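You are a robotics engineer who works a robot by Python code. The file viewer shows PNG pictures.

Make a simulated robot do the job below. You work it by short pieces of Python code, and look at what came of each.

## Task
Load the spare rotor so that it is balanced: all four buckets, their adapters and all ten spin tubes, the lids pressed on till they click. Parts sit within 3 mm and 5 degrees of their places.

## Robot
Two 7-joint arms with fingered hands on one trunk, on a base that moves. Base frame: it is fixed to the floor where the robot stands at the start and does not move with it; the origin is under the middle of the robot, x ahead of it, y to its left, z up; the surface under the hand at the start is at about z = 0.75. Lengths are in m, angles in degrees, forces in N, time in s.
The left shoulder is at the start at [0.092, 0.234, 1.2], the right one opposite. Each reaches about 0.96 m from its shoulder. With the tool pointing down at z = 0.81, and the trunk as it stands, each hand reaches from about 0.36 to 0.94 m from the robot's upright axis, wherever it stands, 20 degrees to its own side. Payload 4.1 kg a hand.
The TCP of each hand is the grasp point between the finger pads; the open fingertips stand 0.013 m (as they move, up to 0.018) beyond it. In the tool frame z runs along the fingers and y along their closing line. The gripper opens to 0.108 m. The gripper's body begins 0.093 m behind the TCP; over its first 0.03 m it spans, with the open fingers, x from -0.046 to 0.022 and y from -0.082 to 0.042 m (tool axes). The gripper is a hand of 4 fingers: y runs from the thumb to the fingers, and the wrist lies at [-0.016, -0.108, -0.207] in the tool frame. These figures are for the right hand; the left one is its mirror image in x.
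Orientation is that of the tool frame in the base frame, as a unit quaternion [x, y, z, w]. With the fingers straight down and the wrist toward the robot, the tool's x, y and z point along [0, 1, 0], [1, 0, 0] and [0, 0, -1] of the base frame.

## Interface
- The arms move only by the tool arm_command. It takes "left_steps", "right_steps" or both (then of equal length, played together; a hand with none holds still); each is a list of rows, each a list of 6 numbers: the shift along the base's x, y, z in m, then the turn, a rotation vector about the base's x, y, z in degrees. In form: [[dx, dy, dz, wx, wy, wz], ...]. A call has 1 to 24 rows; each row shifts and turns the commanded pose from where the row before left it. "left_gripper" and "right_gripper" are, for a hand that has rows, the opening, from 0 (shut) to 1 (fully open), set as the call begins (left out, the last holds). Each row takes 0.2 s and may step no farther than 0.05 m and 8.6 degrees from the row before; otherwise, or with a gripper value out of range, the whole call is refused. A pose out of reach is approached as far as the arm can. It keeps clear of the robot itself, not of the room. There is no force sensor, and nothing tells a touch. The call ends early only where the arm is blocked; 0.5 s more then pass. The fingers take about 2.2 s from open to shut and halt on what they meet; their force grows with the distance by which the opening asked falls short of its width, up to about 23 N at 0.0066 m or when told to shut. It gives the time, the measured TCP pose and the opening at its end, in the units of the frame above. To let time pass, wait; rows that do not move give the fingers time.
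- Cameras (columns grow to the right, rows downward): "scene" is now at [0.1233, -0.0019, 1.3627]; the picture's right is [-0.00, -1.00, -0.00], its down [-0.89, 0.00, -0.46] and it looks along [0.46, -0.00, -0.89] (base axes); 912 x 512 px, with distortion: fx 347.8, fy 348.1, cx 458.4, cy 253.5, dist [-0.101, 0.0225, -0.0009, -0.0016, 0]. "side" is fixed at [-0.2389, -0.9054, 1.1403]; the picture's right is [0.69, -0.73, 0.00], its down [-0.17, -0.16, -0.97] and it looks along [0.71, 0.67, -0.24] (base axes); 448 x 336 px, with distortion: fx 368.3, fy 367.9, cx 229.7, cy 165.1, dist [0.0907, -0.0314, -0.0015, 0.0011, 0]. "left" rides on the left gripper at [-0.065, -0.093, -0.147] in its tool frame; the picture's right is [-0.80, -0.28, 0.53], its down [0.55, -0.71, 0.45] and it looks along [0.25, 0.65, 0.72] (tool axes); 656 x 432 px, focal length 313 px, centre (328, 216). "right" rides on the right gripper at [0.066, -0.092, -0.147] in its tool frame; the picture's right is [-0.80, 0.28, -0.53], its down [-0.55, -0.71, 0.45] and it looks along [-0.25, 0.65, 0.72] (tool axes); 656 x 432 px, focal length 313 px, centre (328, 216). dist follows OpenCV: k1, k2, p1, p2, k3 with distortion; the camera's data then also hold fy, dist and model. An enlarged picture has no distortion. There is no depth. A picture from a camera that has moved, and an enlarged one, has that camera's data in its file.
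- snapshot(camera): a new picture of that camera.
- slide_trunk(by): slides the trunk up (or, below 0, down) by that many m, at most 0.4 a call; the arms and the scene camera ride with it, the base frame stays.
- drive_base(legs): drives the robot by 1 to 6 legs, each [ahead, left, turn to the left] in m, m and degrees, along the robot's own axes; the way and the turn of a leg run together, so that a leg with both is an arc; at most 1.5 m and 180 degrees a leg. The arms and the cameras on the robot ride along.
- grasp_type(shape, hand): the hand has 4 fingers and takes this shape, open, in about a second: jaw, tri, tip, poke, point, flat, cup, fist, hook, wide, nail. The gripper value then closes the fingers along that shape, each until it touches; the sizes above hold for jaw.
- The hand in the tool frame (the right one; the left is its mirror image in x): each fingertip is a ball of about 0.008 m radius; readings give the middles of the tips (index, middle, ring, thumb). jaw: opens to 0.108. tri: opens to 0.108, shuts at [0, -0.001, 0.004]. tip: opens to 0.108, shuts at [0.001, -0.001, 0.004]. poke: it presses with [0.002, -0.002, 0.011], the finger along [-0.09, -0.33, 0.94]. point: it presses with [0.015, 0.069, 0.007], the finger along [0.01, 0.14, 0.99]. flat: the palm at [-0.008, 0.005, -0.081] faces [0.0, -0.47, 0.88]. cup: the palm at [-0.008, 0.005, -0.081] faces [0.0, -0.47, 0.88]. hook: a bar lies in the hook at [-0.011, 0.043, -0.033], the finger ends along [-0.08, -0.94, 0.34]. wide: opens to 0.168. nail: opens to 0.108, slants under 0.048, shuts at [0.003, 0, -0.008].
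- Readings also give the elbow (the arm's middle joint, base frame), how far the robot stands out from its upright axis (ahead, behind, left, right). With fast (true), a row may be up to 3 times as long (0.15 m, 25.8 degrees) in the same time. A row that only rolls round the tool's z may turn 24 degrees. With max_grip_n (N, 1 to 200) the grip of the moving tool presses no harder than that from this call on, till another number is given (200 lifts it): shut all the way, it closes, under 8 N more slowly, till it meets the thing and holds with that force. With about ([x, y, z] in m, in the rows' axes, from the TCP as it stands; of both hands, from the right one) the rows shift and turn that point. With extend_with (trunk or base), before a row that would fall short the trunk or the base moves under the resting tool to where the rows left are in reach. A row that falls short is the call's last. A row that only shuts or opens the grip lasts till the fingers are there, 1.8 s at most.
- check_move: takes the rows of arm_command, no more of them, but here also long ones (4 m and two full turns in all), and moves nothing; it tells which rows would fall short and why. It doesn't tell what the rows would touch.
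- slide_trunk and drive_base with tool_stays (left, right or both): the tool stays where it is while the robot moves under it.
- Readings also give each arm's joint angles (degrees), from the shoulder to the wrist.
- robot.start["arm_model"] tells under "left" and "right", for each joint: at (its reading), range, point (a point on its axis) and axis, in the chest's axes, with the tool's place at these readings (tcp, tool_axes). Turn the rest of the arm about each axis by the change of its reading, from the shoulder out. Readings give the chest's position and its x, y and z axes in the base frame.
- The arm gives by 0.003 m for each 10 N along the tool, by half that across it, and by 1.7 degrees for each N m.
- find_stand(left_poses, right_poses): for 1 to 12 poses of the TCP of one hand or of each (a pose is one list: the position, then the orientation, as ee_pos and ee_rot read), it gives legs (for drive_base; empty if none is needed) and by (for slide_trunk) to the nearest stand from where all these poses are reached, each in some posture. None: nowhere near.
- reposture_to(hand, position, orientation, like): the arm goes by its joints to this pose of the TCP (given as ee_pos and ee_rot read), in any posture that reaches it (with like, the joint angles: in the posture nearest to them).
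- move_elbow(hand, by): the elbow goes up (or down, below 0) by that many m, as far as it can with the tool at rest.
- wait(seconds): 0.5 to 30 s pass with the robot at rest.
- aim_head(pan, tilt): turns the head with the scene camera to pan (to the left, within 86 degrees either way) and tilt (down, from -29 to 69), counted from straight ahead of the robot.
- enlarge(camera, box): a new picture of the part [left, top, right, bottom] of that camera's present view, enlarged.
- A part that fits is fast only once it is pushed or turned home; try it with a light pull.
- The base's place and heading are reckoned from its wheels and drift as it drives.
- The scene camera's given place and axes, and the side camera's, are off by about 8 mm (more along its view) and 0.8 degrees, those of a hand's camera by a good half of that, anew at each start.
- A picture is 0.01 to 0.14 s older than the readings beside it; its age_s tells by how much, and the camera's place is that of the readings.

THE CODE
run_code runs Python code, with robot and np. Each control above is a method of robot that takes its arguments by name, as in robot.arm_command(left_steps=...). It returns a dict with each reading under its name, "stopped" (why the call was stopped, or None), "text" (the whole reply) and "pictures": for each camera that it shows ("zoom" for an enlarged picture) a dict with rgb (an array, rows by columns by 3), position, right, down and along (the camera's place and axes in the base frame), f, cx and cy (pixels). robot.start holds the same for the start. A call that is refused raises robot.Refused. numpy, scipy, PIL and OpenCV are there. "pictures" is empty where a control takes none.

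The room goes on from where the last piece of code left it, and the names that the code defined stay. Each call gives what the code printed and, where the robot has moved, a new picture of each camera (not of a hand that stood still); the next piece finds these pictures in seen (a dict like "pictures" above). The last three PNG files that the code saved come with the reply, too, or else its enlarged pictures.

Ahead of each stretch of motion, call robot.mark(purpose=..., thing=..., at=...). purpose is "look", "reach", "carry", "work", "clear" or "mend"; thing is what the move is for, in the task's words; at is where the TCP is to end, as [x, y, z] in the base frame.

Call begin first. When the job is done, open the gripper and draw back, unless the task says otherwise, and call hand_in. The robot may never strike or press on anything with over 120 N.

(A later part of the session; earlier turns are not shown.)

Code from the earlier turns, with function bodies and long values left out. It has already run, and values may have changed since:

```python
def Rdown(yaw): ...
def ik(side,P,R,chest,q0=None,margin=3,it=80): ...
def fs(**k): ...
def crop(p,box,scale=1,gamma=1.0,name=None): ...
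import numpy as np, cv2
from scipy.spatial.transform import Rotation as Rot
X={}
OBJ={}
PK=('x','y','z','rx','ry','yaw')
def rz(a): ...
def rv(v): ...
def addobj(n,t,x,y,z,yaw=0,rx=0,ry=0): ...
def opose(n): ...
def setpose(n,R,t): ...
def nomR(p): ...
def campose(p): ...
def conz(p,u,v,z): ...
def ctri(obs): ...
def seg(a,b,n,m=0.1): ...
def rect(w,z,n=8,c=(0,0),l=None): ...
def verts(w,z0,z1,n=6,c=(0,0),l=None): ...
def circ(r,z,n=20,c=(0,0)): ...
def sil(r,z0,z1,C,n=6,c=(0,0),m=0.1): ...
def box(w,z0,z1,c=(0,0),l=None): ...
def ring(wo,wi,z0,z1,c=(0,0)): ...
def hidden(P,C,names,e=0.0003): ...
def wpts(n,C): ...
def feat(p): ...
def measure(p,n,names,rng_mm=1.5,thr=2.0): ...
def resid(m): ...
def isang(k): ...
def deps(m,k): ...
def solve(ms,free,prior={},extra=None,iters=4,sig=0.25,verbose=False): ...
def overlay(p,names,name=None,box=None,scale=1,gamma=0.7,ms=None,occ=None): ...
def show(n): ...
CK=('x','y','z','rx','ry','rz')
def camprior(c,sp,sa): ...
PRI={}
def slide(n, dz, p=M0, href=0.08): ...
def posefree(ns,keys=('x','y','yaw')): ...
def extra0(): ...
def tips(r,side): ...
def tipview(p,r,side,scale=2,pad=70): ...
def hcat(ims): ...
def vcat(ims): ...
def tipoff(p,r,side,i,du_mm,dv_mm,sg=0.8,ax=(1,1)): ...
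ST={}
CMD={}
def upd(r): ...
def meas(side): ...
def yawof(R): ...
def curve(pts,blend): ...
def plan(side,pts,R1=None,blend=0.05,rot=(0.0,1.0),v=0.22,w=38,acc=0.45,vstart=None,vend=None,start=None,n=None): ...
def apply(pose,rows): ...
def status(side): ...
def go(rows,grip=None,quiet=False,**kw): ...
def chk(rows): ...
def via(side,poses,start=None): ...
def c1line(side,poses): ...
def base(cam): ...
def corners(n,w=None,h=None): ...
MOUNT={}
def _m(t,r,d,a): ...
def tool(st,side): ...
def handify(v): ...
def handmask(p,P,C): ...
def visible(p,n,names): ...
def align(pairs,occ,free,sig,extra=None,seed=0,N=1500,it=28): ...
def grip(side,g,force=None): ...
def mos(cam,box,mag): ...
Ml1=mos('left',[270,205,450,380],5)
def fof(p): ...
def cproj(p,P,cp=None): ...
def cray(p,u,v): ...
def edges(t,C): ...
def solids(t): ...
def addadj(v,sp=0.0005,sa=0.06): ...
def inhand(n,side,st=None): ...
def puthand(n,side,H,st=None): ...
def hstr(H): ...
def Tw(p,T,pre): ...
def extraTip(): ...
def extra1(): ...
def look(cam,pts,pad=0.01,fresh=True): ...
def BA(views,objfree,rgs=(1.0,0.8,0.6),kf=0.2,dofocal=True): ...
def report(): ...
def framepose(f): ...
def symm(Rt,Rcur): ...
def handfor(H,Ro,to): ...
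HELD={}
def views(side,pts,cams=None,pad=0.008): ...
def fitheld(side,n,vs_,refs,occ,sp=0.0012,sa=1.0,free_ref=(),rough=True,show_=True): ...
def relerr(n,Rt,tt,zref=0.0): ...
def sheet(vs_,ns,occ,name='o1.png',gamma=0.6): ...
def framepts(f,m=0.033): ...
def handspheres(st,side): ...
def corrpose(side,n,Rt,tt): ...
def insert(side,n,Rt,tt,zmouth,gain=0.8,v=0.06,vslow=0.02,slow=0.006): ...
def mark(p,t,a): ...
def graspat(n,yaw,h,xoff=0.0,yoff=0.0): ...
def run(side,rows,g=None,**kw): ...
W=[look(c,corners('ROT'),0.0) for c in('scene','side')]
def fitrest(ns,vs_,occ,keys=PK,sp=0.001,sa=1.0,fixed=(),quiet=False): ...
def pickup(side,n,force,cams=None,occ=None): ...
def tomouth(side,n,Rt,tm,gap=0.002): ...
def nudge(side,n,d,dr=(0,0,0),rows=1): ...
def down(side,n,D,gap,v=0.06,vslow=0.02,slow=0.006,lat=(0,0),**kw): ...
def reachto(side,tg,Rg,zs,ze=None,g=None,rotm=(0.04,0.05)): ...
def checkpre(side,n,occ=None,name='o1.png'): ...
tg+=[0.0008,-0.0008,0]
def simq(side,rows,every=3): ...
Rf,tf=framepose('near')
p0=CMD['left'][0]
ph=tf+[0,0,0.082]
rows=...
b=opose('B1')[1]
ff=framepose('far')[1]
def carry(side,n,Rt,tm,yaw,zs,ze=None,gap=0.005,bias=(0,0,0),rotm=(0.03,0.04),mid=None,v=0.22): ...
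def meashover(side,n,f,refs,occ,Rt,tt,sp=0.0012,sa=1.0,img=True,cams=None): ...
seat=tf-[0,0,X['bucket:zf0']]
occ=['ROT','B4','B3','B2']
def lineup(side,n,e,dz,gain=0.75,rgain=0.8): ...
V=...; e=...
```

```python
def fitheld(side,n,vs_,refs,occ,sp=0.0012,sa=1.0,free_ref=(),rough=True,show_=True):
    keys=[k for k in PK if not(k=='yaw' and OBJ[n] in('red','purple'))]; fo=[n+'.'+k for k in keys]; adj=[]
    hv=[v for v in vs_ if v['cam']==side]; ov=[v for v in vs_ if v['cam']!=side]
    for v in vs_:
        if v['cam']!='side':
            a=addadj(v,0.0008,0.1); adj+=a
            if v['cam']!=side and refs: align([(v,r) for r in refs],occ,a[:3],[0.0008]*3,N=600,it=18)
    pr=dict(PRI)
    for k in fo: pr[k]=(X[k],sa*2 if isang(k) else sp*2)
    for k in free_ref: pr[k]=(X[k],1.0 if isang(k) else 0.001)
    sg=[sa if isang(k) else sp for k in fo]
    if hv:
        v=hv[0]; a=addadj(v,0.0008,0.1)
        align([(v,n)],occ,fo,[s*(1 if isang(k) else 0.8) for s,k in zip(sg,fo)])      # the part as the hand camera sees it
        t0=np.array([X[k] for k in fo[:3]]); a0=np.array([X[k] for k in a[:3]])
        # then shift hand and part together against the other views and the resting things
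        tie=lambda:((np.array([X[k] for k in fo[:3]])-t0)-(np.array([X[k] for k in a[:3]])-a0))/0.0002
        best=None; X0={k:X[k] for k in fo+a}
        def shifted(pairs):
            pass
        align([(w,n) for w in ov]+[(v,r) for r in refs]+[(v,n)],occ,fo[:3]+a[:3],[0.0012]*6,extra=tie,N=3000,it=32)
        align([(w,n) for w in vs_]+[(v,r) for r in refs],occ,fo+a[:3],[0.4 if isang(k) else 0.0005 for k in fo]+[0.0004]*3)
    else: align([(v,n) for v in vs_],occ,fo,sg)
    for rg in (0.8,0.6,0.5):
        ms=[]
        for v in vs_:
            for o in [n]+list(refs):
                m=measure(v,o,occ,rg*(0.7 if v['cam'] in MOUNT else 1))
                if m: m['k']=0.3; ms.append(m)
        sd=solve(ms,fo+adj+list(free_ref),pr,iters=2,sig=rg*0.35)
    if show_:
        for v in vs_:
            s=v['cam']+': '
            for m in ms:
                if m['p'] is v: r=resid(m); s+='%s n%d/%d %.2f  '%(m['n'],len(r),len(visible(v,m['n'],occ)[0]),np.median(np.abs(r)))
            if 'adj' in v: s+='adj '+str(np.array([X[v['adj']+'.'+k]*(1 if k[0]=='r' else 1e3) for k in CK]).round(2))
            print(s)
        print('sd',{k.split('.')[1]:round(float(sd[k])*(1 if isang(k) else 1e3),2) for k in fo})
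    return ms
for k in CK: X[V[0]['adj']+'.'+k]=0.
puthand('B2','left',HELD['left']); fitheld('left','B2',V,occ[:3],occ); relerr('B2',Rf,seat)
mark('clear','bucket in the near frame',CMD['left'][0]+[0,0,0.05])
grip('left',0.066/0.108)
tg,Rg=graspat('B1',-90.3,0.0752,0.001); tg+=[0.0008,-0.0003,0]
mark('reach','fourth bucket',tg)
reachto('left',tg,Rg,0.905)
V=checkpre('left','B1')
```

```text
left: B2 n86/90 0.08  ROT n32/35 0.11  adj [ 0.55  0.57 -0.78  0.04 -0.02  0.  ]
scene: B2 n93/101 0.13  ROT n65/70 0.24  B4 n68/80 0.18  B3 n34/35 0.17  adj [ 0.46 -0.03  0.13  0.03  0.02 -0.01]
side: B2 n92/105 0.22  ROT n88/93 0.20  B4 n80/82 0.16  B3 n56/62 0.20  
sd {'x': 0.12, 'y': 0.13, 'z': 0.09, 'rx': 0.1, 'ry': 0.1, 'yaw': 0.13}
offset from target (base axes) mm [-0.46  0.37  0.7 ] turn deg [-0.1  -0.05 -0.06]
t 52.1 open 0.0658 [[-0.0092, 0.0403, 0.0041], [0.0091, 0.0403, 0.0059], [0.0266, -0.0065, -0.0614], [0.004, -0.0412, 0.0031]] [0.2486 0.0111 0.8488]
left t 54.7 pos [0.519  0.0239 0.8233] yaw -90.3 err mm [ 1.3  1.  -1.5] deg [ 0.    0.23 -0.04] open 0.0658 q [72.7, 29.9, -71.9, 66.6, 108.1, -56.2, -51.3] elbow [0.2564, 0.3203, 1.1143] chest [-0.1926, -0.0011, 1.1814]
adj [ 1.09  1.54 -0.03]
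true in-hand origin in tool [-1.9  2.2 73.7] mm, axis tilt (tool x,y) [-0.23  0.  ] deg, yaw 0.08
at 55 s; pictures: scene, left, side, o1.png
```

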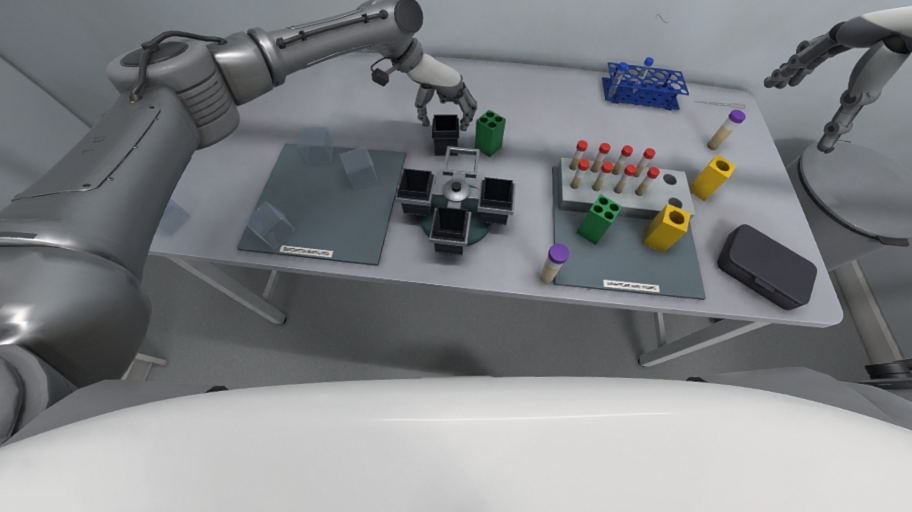

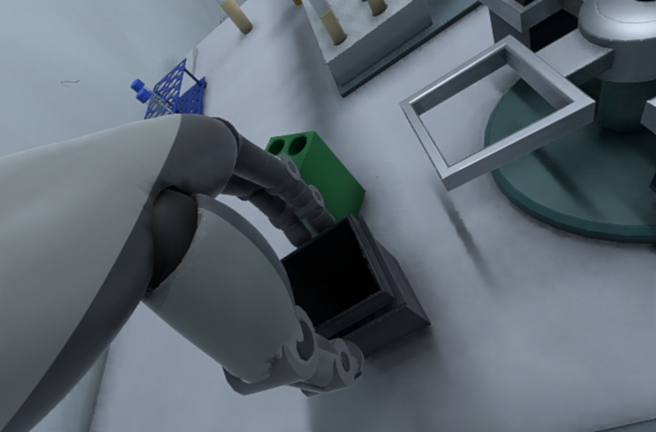

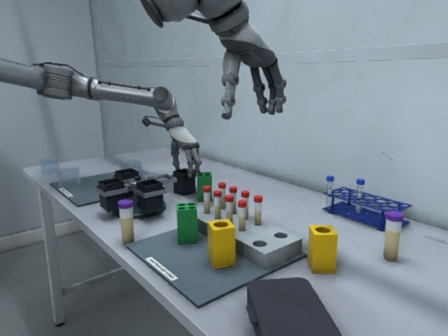

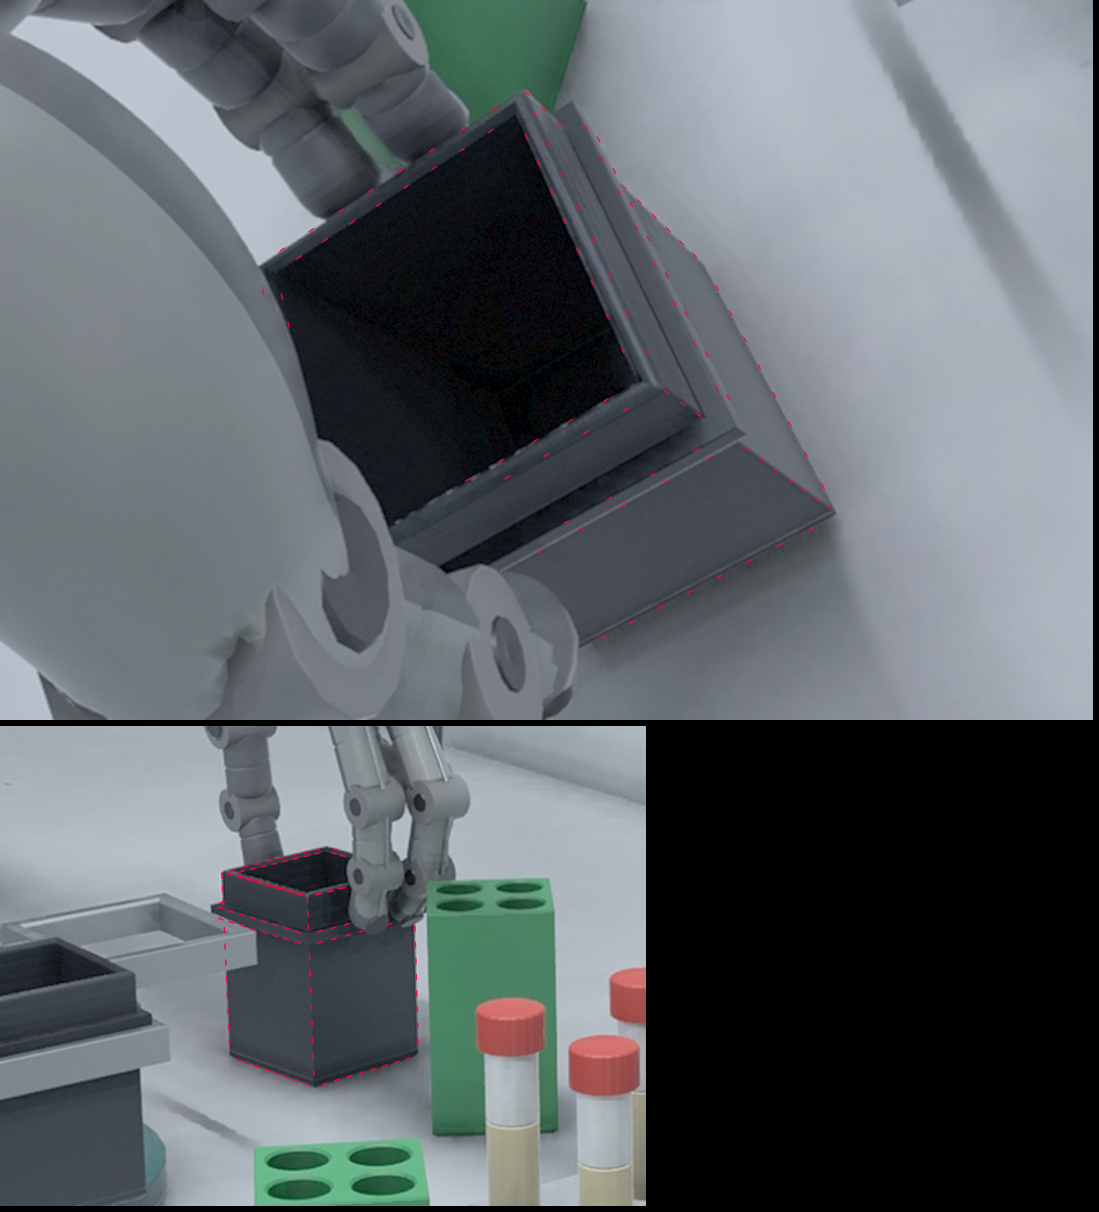

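```python
go({'left':np.array([[-0.0015,-0.0025,0.0016,0,0,0]])},quiet=True)
V=pickup('left','B1',15)
Rf,tf=framepose('far'); seat=tf-[0,0,X['bucket:zf0']]
mark('carry','fourth bucket to the far frame',seat+[0,0,0.076])
H=HELD['left']; ph,Rh=handfor(H,symm(Rf,Rdown(-98)@H[0]),tf+[0,0,0.005]); p0=CMD['left'][0]; ph+=[0,-0.001,0]
rows=plan('left',[[p0[0],p0[1],0.935],[ph[0],ph[1],0.935],ph],Rh,blend=[(0.03,0.035),(0.04,0.016)],rot=('m',0.03,0.02),vend=(0.05,0.01),vstart=(0.1,0.01),v=0.16)
run('left',rows); puthand('B1','left',H)
occ=['ROT','B4','B3','B2','B1']
V,e=meashover('left','B1','far',occ[:4],occ,Rf,tf)
```

```text
t 56.7 open 0.0477 [[-0.0087, 0.0315, 0.0038], [0.0086, 0.0318, 0.0037], [0.0265, -0.0065, -0.0647], [0.003, -0.0329, 0.0024]] [0.5162 0.0208 0.8247]
n 98 median |r| mm 0.062 inl 0.99
origin in tool [ 0.8 -0.5 74.7] mm, axis tilt (tool x,y) [-0.15 -0.25] deg, yaw 0.17
left t 59.2 pos [ 0.4016 -0.0122  0.9135] yaw -97.8 err mm [-1.3  0.   1.1] deg [-0.14 -0.01  0.36] open 0.0472 q [78.7, 41.5, -75.9, 100.3, 104.2, -51.5, -31.3] elbow [0.2459, 0.3812, 1.1757] chest [-0.1919, -0.0006, 1.1811]
left: B1 n96/100 0.10  ROT n88/89 0.19  B4 n55/55 0.18  B3 n21/21 0.06  adj [ 0.07  0.97 -1.31  0.1  -0.01 -0.15]
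scene: B1 n117/118 0.12  ROT n75/76 0.18  B4 n38/41 0.15  B3 n50/58 0.14  adj [-0.04 -0.12  0.32  0.02 -0.01  0.02]
side: B1 n105/113 0.18  ROT n76/77 0.16  B4 n101/106 0.20  B3 n46/47 0.16  
sd {'x': 0.1, 'y': 0.09, 'z': 0.08, 'rx': 0.09, 'ry': 0.1, 'yaw': 0.12}
offset from target (base axes) mm [-2.4   0.71  4.53] turn deg [0.54 0.87 0.12]
origin in tool [-0.5 -2.2 76.3] mm, axis tilt (tool x,y) [0.82 0.3 ] deg, yaw -0.07
at 59 s; pictures: scene, left, side, o1.png
```

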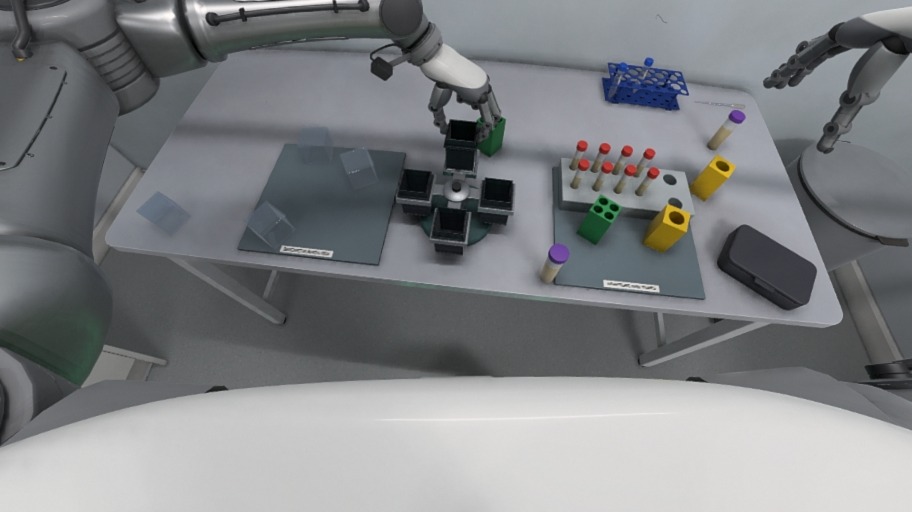

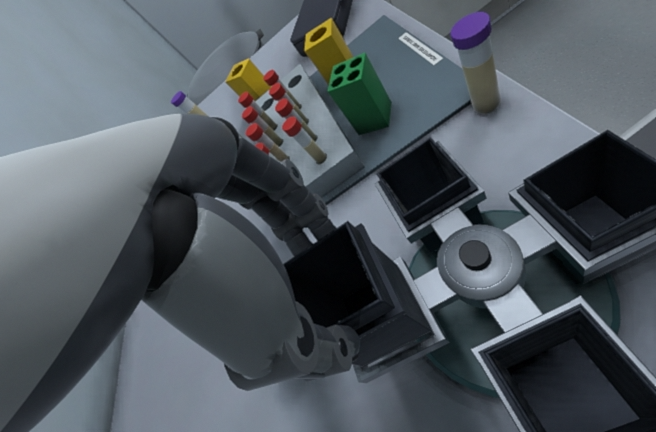

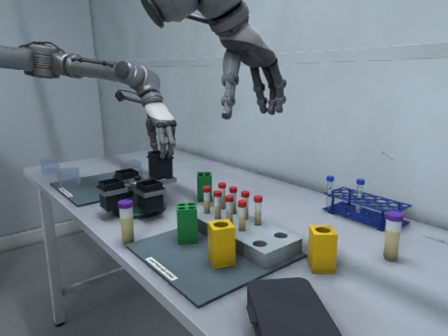

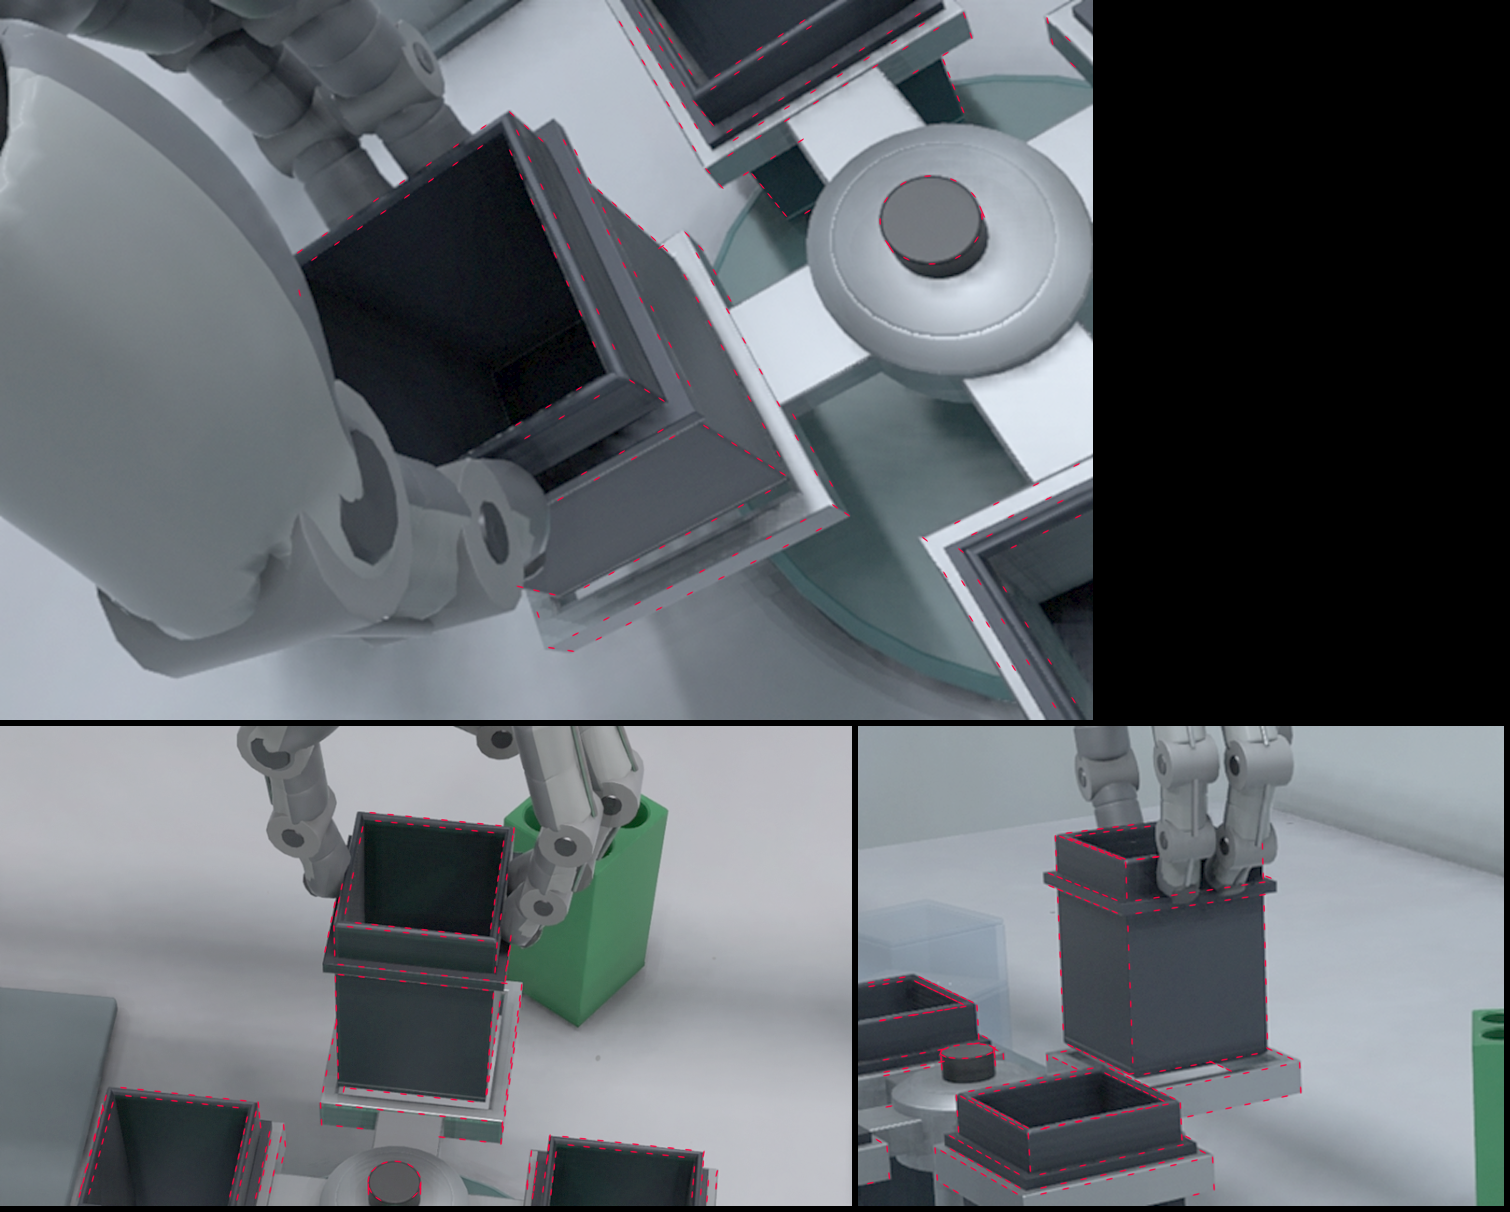

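```python
def seatloop(side,n,f,refs,occ,Rt,tm,seat,e,tol=0.0009,gap=0.002,stop=0.0002,**kw):
    for it in range(3):
        if np.abs(e[0][:2]).max()<tol*(0.6 if it==0 else 1) and np.abs(e[1][:2]).max()<1.0 and (OBJ[n] in('red','purple') or abs(e[1][2])<0.8): break
        lineup(side,n,e,max(0,e[0][2]-gap),gain=0.75 if it==0 else 0.6)
        V,e=meashover(side,n,f,refs,occ,Rt,tm,0.0008,0.5,img=False)
    else:
        if np.abs(e[0][:2]).max()>tol*1.2: sheet(V,occ,occ); print('NOT lined up'); return V,e
    down(side,n,opose(n)[1][2]-seat[2]-stop,e[0][2],**kw)
    return meashover(side,n,f,refs,occ,Rt,seat,0.0008,0.5)
V,e=seatloop('left','B1','far',occ[:4],occ,Rf,tf,seat,e)
```

```text
left t 60.1 pos [ 0.402  -0.0123  0.91  ] yaw -98.0 err mm [-1.8 -0.1  0.1] deg [-0.09  0.26  0.22] open 0.0469 q [78.2, 41.5, -75.8, 100.3, 103.7, -50.9, -31.7] elbow [0.2452, 0.3809, 1.1738] chest [-0.192, -0.0008, 1.1811]
dq [-0.5  0.   0.1  0.  -0.5  0.6 -0.4]
left: B1 n95/99 0.07  ROT n81/81 0.15  B4 n45/45 0.19  B3 n19/19 0.04  adj [ 0.57  0.49 -1.25  0.1  -0.03 -0.06]
scene: B1 n113/115 0.11  ROT n81/81 0.20  B4 n41/43 0.16  B3 n53/60 0.14  adj [-0.08 -0.16  0.35  0.03  0.    0.01]
side: B1 n97/109 0.14  ROT n71/73 0.13  B4 n104/106 0.20  B3 n46/47 0.17  
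sd {'x': 0.1, 'y': 0.1, 'z': 0.08, 'rx': 0.09, 'ry': 0.09, 'yaw': 0.12}
offset from target (base axes) mm [-0.6  -0.41  1.27] turn deg [-0.04  0.31 -0.01]
origin in tool [ 0.4 -1.8 76.1] mm, axis tilt (tool x,y) [0.66 0.12] deg, yaw 0.03
left t 62.2 pos [ 0.4021 -0.0114  0.8512] yaw -97.8 err mm [-1.7  0.8  0.5] deg [0.01 0.13 0.45] open 0.0472 q [73.5, 39.1, -77.8, 98.0, 99.6, -48.1, -33.8] elbow [0.245, 0.378, 1.1362] chest [-0.1917, -0.0009, 1.1811]
[[-0.0094, 0.0302, 0.0049], [0.0086, 0.0318, 0.0037], [0.027, -0.003, -0.071], [0.003, -0.0329, 0.0024]]
left: B1 n82/88 0.09  ROT n52/52 0.10  B4 n5/5 0.18  B3 n18/20 0.09  adj [ 0.15  0.41 -0.68 -0.01  0.02 -0.12]
scene: B1 n92/97 0.12  ROT n108/108 0.23  B4 n101/104 0.16  B3 n110/114 0.12  B2 n4/4 0.06  adj [ 0.1   0.04  0.18  0.03 -0.01 -0.  ]
side: B1 n71/78 0.25  ROT n84/85 0.17  B4 n130/132 0.22  B3 n50/51 0.15  
sd {'x': 0.13, 'y': 0.14, 'z': 0.08, 'rx': 0.11, 'ry': 0.11, 'yaw': 0.15}
offset from target (base axes) mm [-0.37  0.26  1.19] turn deg [ 0.13 -0.15 -0.06]
origin in tool [ 0.4 -1.4 75.5] mm, axis tilt (tool x,y) [0.33 0.23] deg, yaw -0.24
at 62 s; pictures: scene, left, side, o1.png
```

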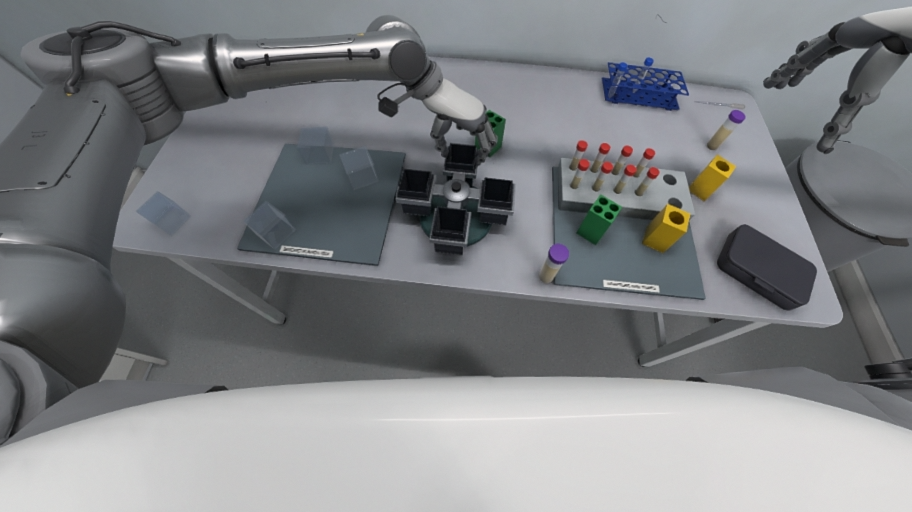

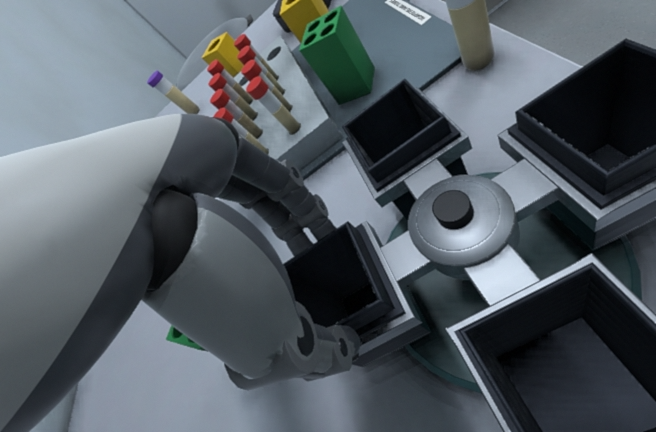

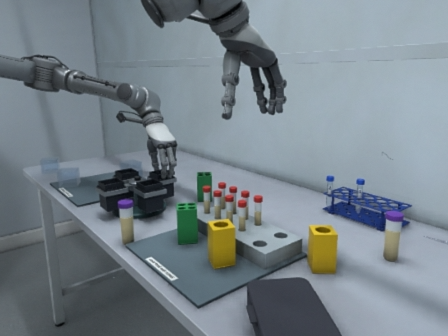

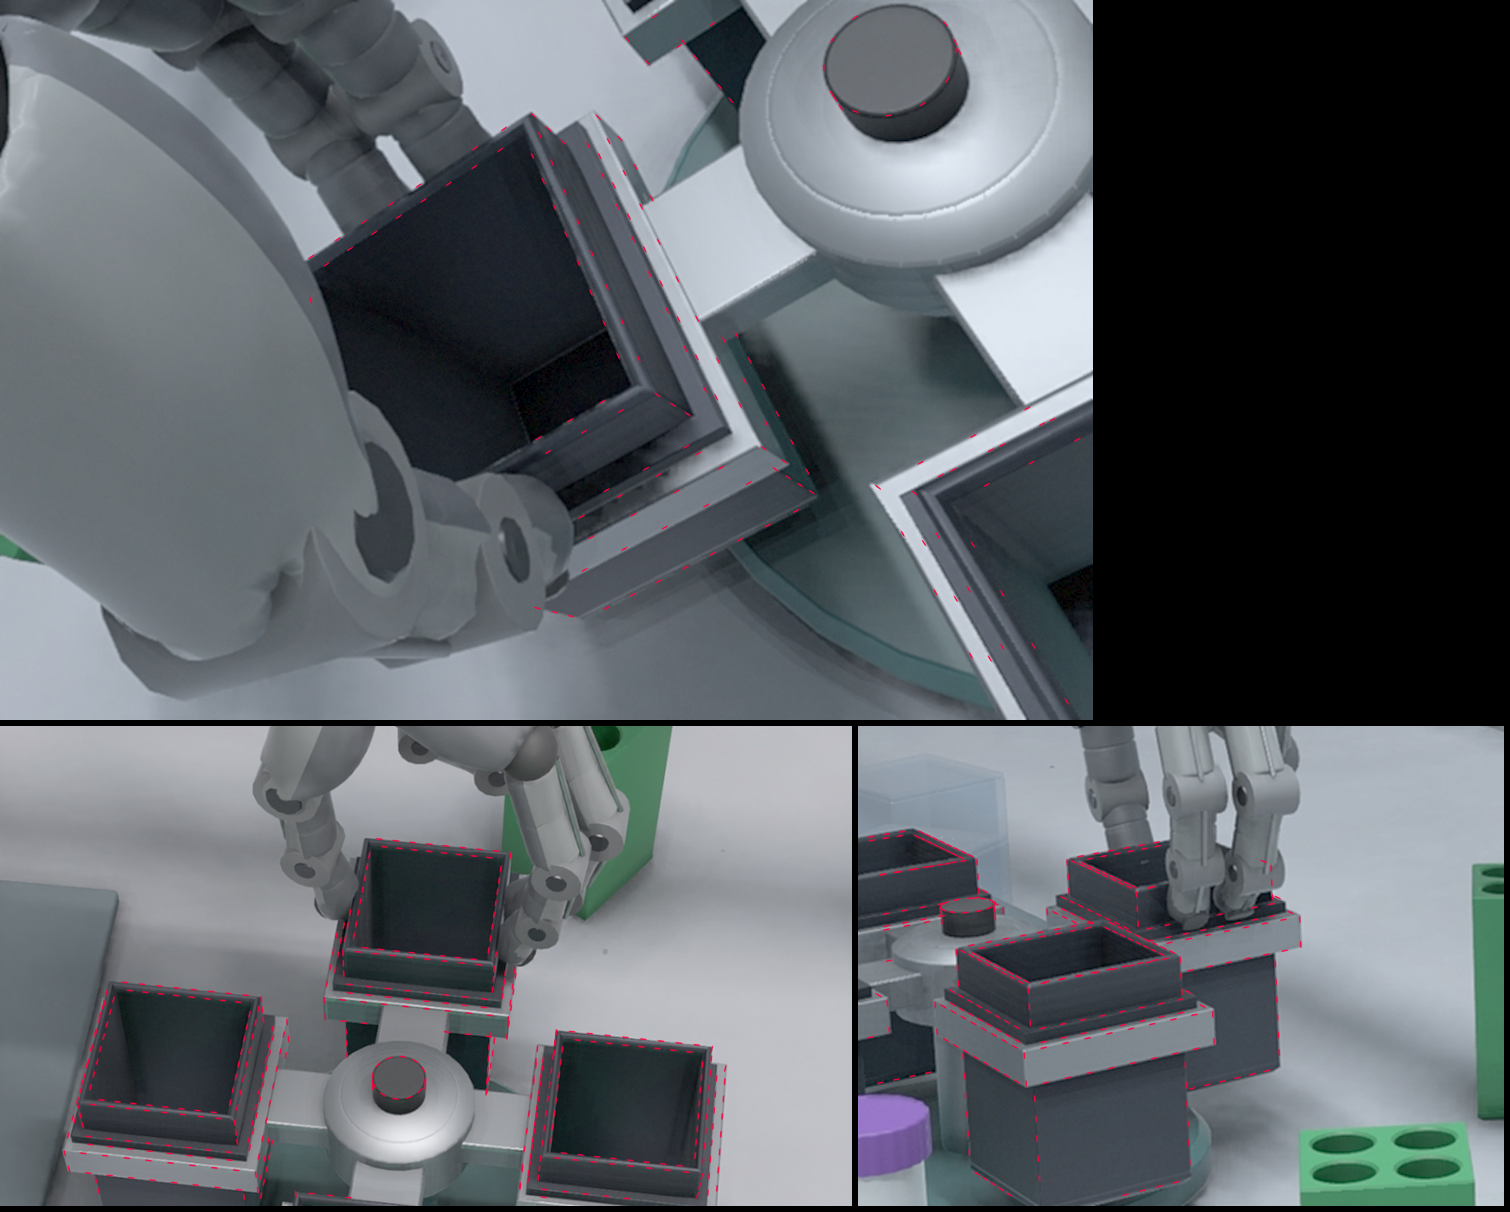

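```python
# floor height of a bucket, from the earlier hand picture
Hb=(None,); o,d=cray(Ml1,365,472); Rb=rz(27.73); tb=np.array([0.5244,0.2366,0.8742]); o=(o-tb)@Rb; d=d@Rb
cc=np.array([0.0236,0.0236]); t=np.dot(cc-o[:2],d[:2])/np.dot(d[:2],d[:2]); print('floor corner',(o+t*d)*1e3)
mark('clear','bucket in the far frame',CMD['left'][0]+[0,0,0.05])
grip('left',0.064/0.108)
tg,Rg=graspat('G1',-131.1,0.0838,0.001,-0.0008); tg+=[0.0005,-0.001,0]
Rb,tb=opose('B3')
print(c1line('left',[(CMD['left'][0]+[0,0,0.04],-98),(tg+[0,0,0.05],-131),(tg,-131),(tg+[0,0,0.12],-131),(tb+[0,0,0.18],-98),(tb+[0,0,0.088],-98)]))
mark('reach','green adapter (far)',tg)
reachto('left',tg,Rg,0.895,rotm=(0.025,0.03))
V=checkpre('left','G1')
W=[look(c,corners('ROT'),0.0) for c in('scene','side')]
BK={'right':'B4','left':'B3','near':'B2','far':'B1'}
for f,n in BK.items():
    X[n+'.rx']=X[n+'.ry']=0.; X[n+'.z']=X['rotor:z1']-X['bucket:zf0']+0.0003
fitrest(list(BK.values()),W,occ,keys=('x','y','z','yaw'),fixed=['ROT'])
for f,n in BK.items(): Rf,tf=framepose(f); relerr(n,Rf,tf-[0,0,X['bucket:zf0']])
overlay(W[0],occ,'o2.png',scale=1.4)
```

```text
floor corner [23.4205 23.822   2.7088]
t 63.7 open 0.0634 [[-0.0086, 0.0387, 0.003], [0.0092, 0.0397, 0.0043], [0.0268, -0.0083, -0.0612], [0.0042, -0.0404, 0.0035]] [ 0.4021 -0.0112  0.8513]
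left hand would fall short: row 2, 3, 4 (row 2: the arm is stretched; short by 0.017 m and 5.0 degrees; another posture of the arm reaches the last pose; with extend_with the robot looks for a place from which the rows are in reach)
Traceback (most recent call last):
  File "code41", line 11, in <module>
    reachto('left',tg,Rg,0.895,rotm=(0.025,0.03))
    ~~~~~~~^^^^^^^^^^^^^^^^^^^^^^^^^^^^^^^^^^^^^^
  File "code34", line 5, in reachto
    run(side,rows,g)
    ~~~^^^^^^^^^^^^^
  File "code29", line 7, in run
    if 'every row' not in t: raise RuntimeError(t)
                             ^^^^^^^^^^^^^^^^^^^^^
RuntimeError: left hand would fall short: row 6, 7, 9 (row 6: the arm is stretched; short by 0.006 m and 1.0 degrees; no clear posture reaches the last pose from here; it does with the base 0.1 m ahead and 0.0 to the left; it does with the tool turned by [2.0, -30.0, 0.0] degrees about the base axes; with extend_with the robot looks for a place from which the rows are in reach)
at 64 s; pictures: scene, left, side
```

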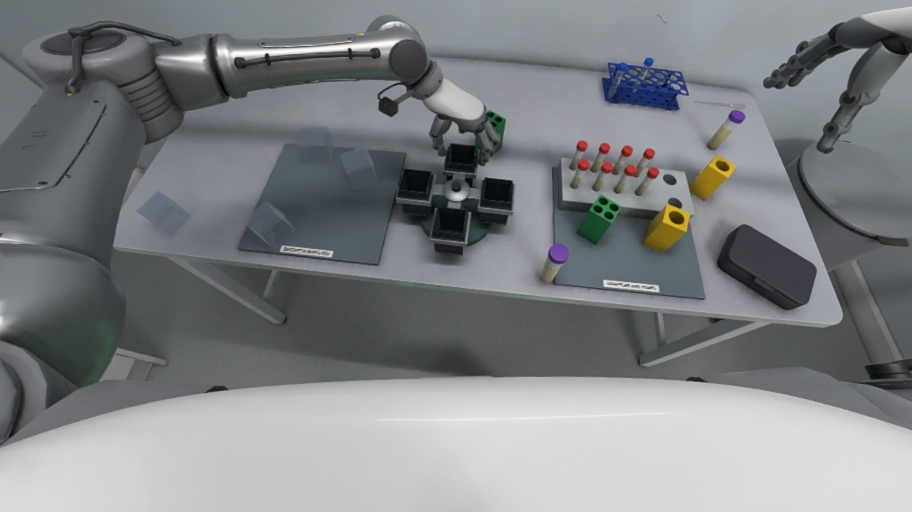

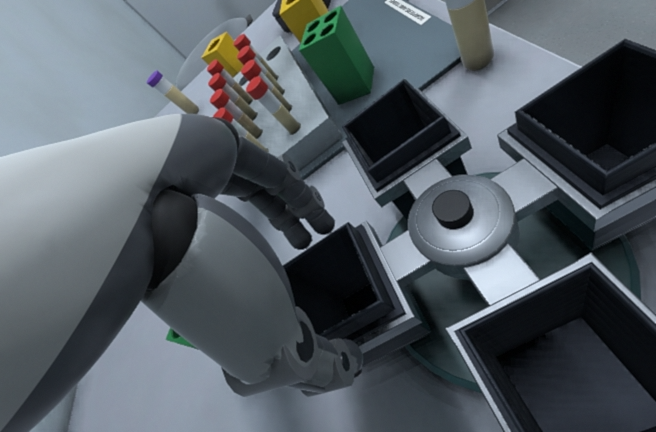

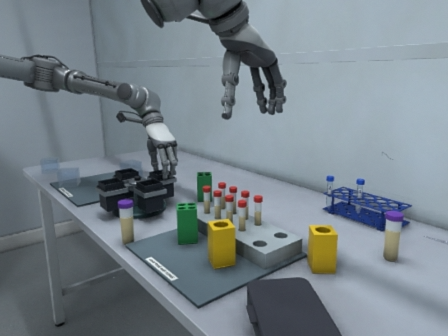

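```python
FLOOR=0.003
tg,Rg=graspat('G1',-41.1,0.0838,0.001,-0.0008); tg+=[0.0003,-0.0005,0]
mark('reach','green adapter (far)',tg)
reachto('left',tg,Rg,0.895,rotm=(0.028,0.035))
V=checkpre('left','G1')
W=[look(c,corners('ROT'),0.0) for c in('scene','side')]
BK={'right':'B4','left':'B3','near':'B2','far':'B1'}
for f,n in BK.items():
    X[n+'.rx']=X[n+'.ry']=0.; X[n+'.z']=X['rotor:z1']-X['bucket:zf0']+0.0003
fitrest(list(BK.values()),W,occ,keys=('x','y','z','yaw'),fixed=['ROT'])
for f,n in BK.items(): Rf,tf=framepose(f); relerr(n,Rf,tf-[0,0,X['bucket:zf0']])
overlay(W[0],occ,'o2.png',scale=1.4)
```

```text
left t 66.6 pos [ 0.5167 -0.0765  0.8341] yaw -41.3 err mm [-2.1  1.1  0.7] deg [-0.06 -0.15 -0.23] open 0.0636 q [74.8, 25.6, -85.5, 83.1, 52.2, -44.4, 46.4] elbow [0.2628, 0.2895, 1.1079] chest [-0.1928, -0.0016, 1.1823]
adj [ 1.08  0.22 -1.52]
true in-hand origin in tool [ 0.8  0.  83. ] mm, axis tilt (tool x,y) [0.06 0.15] deg, yaw 0.22
n 1297 median |r| mm 0.21 inl 0.74
B4 x=0.3161 y=-0.0755 z=0.7750 rx=0.00 ry=0.00 yaw=-8.13
B3 x=0.3383 y=0.0770 z=0.7750 rx=0.00 ry=0.00 yaw=-7.95
B2 x=0.2505 y=0.0114 z=0.7751 rx=0.00 ry=0.00 yaw=-98.12
B1 x=0.4032 y=-0.0100 z=0.7750 rx=0.00 ry=0.00 yaw=-8.06
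offset from target (base axes) mm [-0.49  0.66  0.47] turn deg [ 0.    0.   -0.15]
offset from target (base axes) mm [0.31 0.42 0.46] turn deg [0.   0.   0.03]
offset from target (base axes) mm [-0.47  0.48  0.57] turn deg [ 0.    0.   -0.14]
offset from target (base axes) mm [-0.5   0.48  0.47] turn deg [ 0.    0.   -0.08]
at 67 s; pictures: scene, left, side, o1.png, o2.png
```

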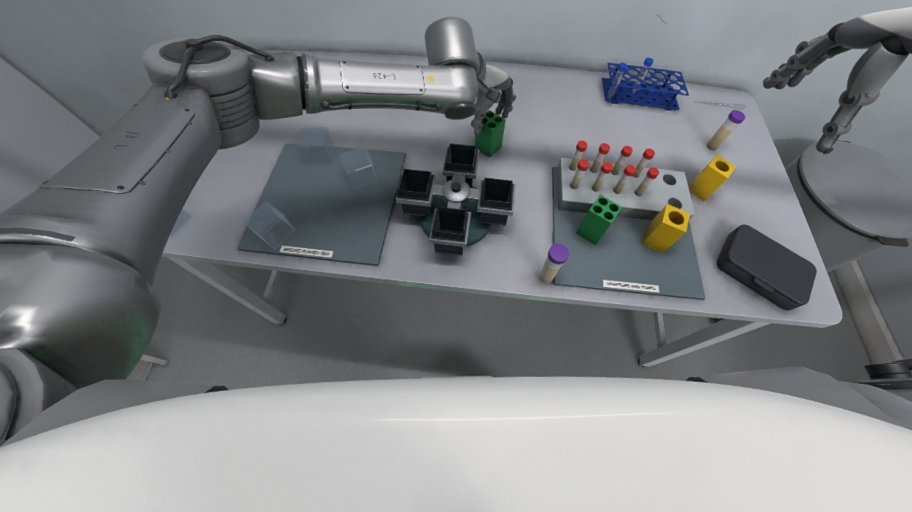

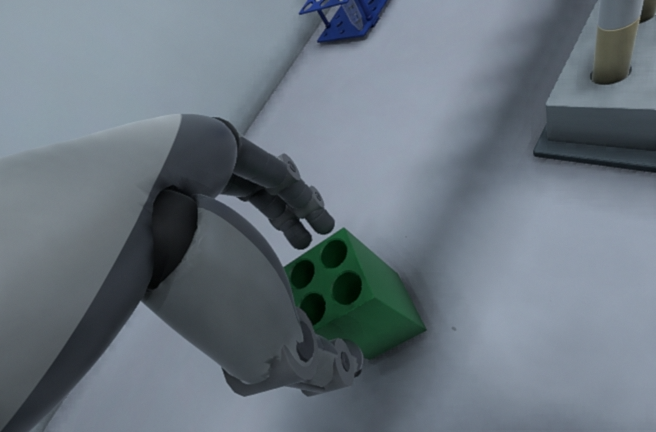

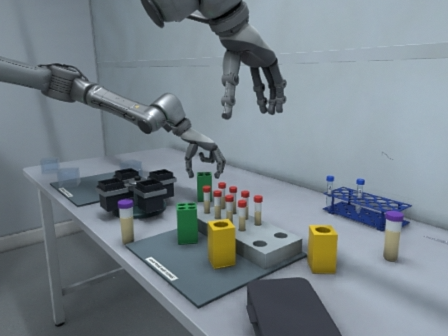

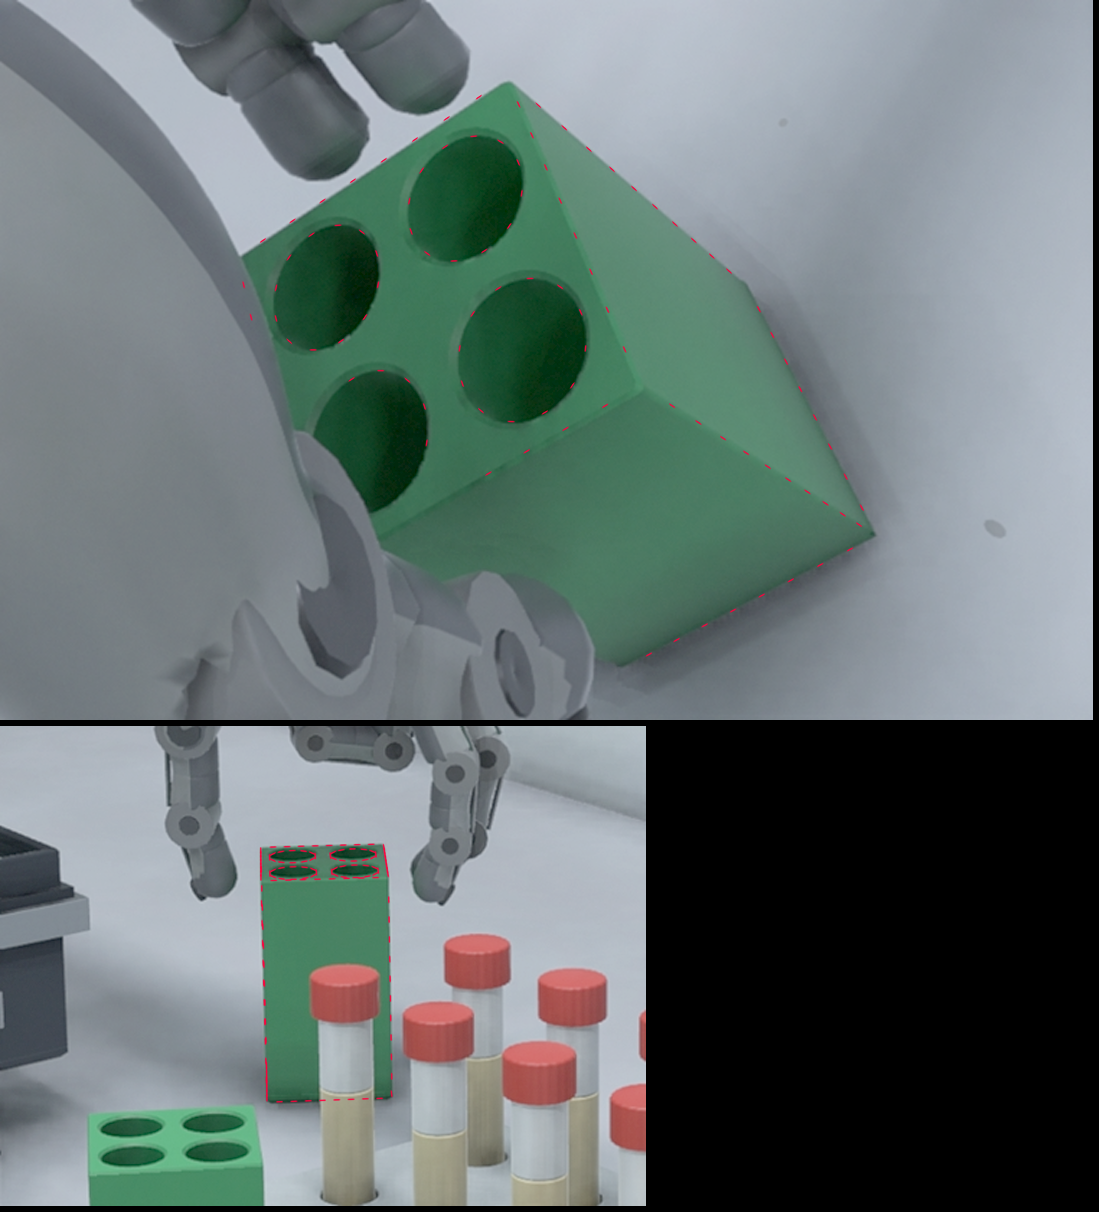

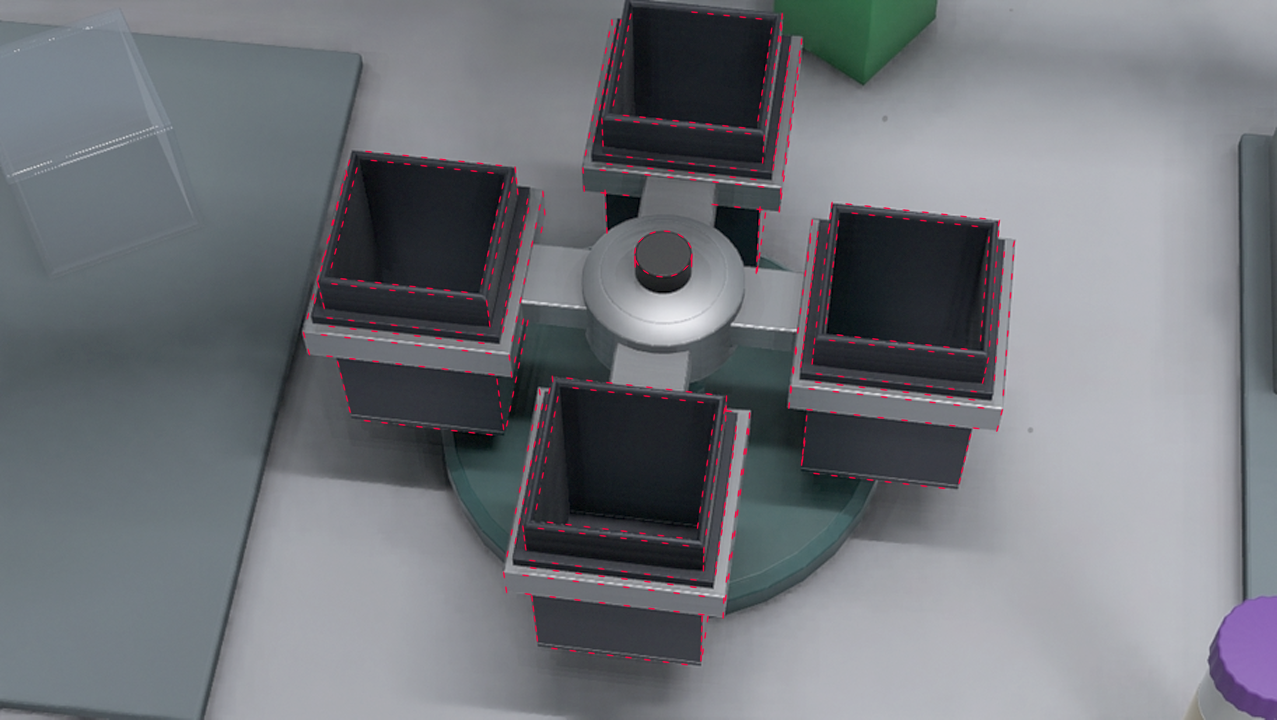

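```python
V=pickup('left','G1',15)
def mouth(b):
    R,t=opose(b); return R,t+[0,0,0.0765],t+[0,0,FLOOR]
Rb,tm,seat=mouth('B3')
mark('carry','green adapter into the left bucket',seat+[0,0,0.084])
carry('left','G1',Rb,tm,-98,0.96,0.965,gap=0.005,bias=(0.001,-0.001,0))
occ=['ROT','B4','B3','B2','B1','G1']
V,e=meashover('left','G1','left',occ[:5],occ,Rb,tm)
```

```text
t 68.3 open 0.0409 [[-0.0091, 0.0267, 0.0044], [0.0095, 0.027, 0.0046], [0.027, -0.0069, -0.0661], [0.0024, -0.03, 0.0038]] [ 0.5169 -0.0763  0.834 ]
n 90 median |r| mm 0.051 inl 1.0
origin in tool [ 0.4 -0.5 83.1] mm, axis tilt (tool x,y) [ 0.18 -0.11] deg, yaw 0.03
left t 71.4 pos [0.3365 0.0763 0.94  ] yaw -97.7 err mm [-2.   0.8  0.4] deg [-0.32  0.1   0.3 ] open 0.0409 q [75.8, 58.4, -73.7, 119.1, 104.9, -50.4, -29.1] elbow [0.1884, 0.4773, 1.2041] chest [-0.1934, -0.0003, 1.1809]
[[-0.0091, 0.0267, 0.0044], [0.009, 0.0281, 0.0038], [0.0273, -0.0038, -0.0712], [0.0024, -0.03, 0.0038]]
left: G1 n91/91 0.07  ROT n77/78 0.19  B4 n15/15 0.17  B3 n84/89 0.16  B2 n66/66 0.21  B1 n5/7 0.11  adj [ 0.57  1.09 -0.5   0.08 -0.05 -0.03]
scene: G1 n109/109 0.06  ROT n123/123 0.23  B4 n52/53 0.14  B3 n92/92 0.18  B2 n22/25 0.09  B1 n120/128 0.11  adj [ 0.41 -0.16 -0.24  0.   -0.    0.03]
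side: G1 n69/77 0.23  ROT n39/43 0.23  B4 n77/78 0.27  B3 n73/80 0.32  B2 n90/90 0.27  B1 n59/63 0.22  
sd {'x': 0.09, 'y': 0.1, 'z': 0.09, 'rx': 0.08, 'ry': 0.09, 'yaw': 0.13}
offset from target (base axes) mm [0.57 1.07 5.23] turn deg [-0.23 -0.86  0.09]
origin in tool [ 1.9 -2.4 83.3] mm, axis tilt (tool x,y) [-0.75  0.11] deg, yaw -0.17
at 71 s; pictures: scene, left, side, o1.png
```

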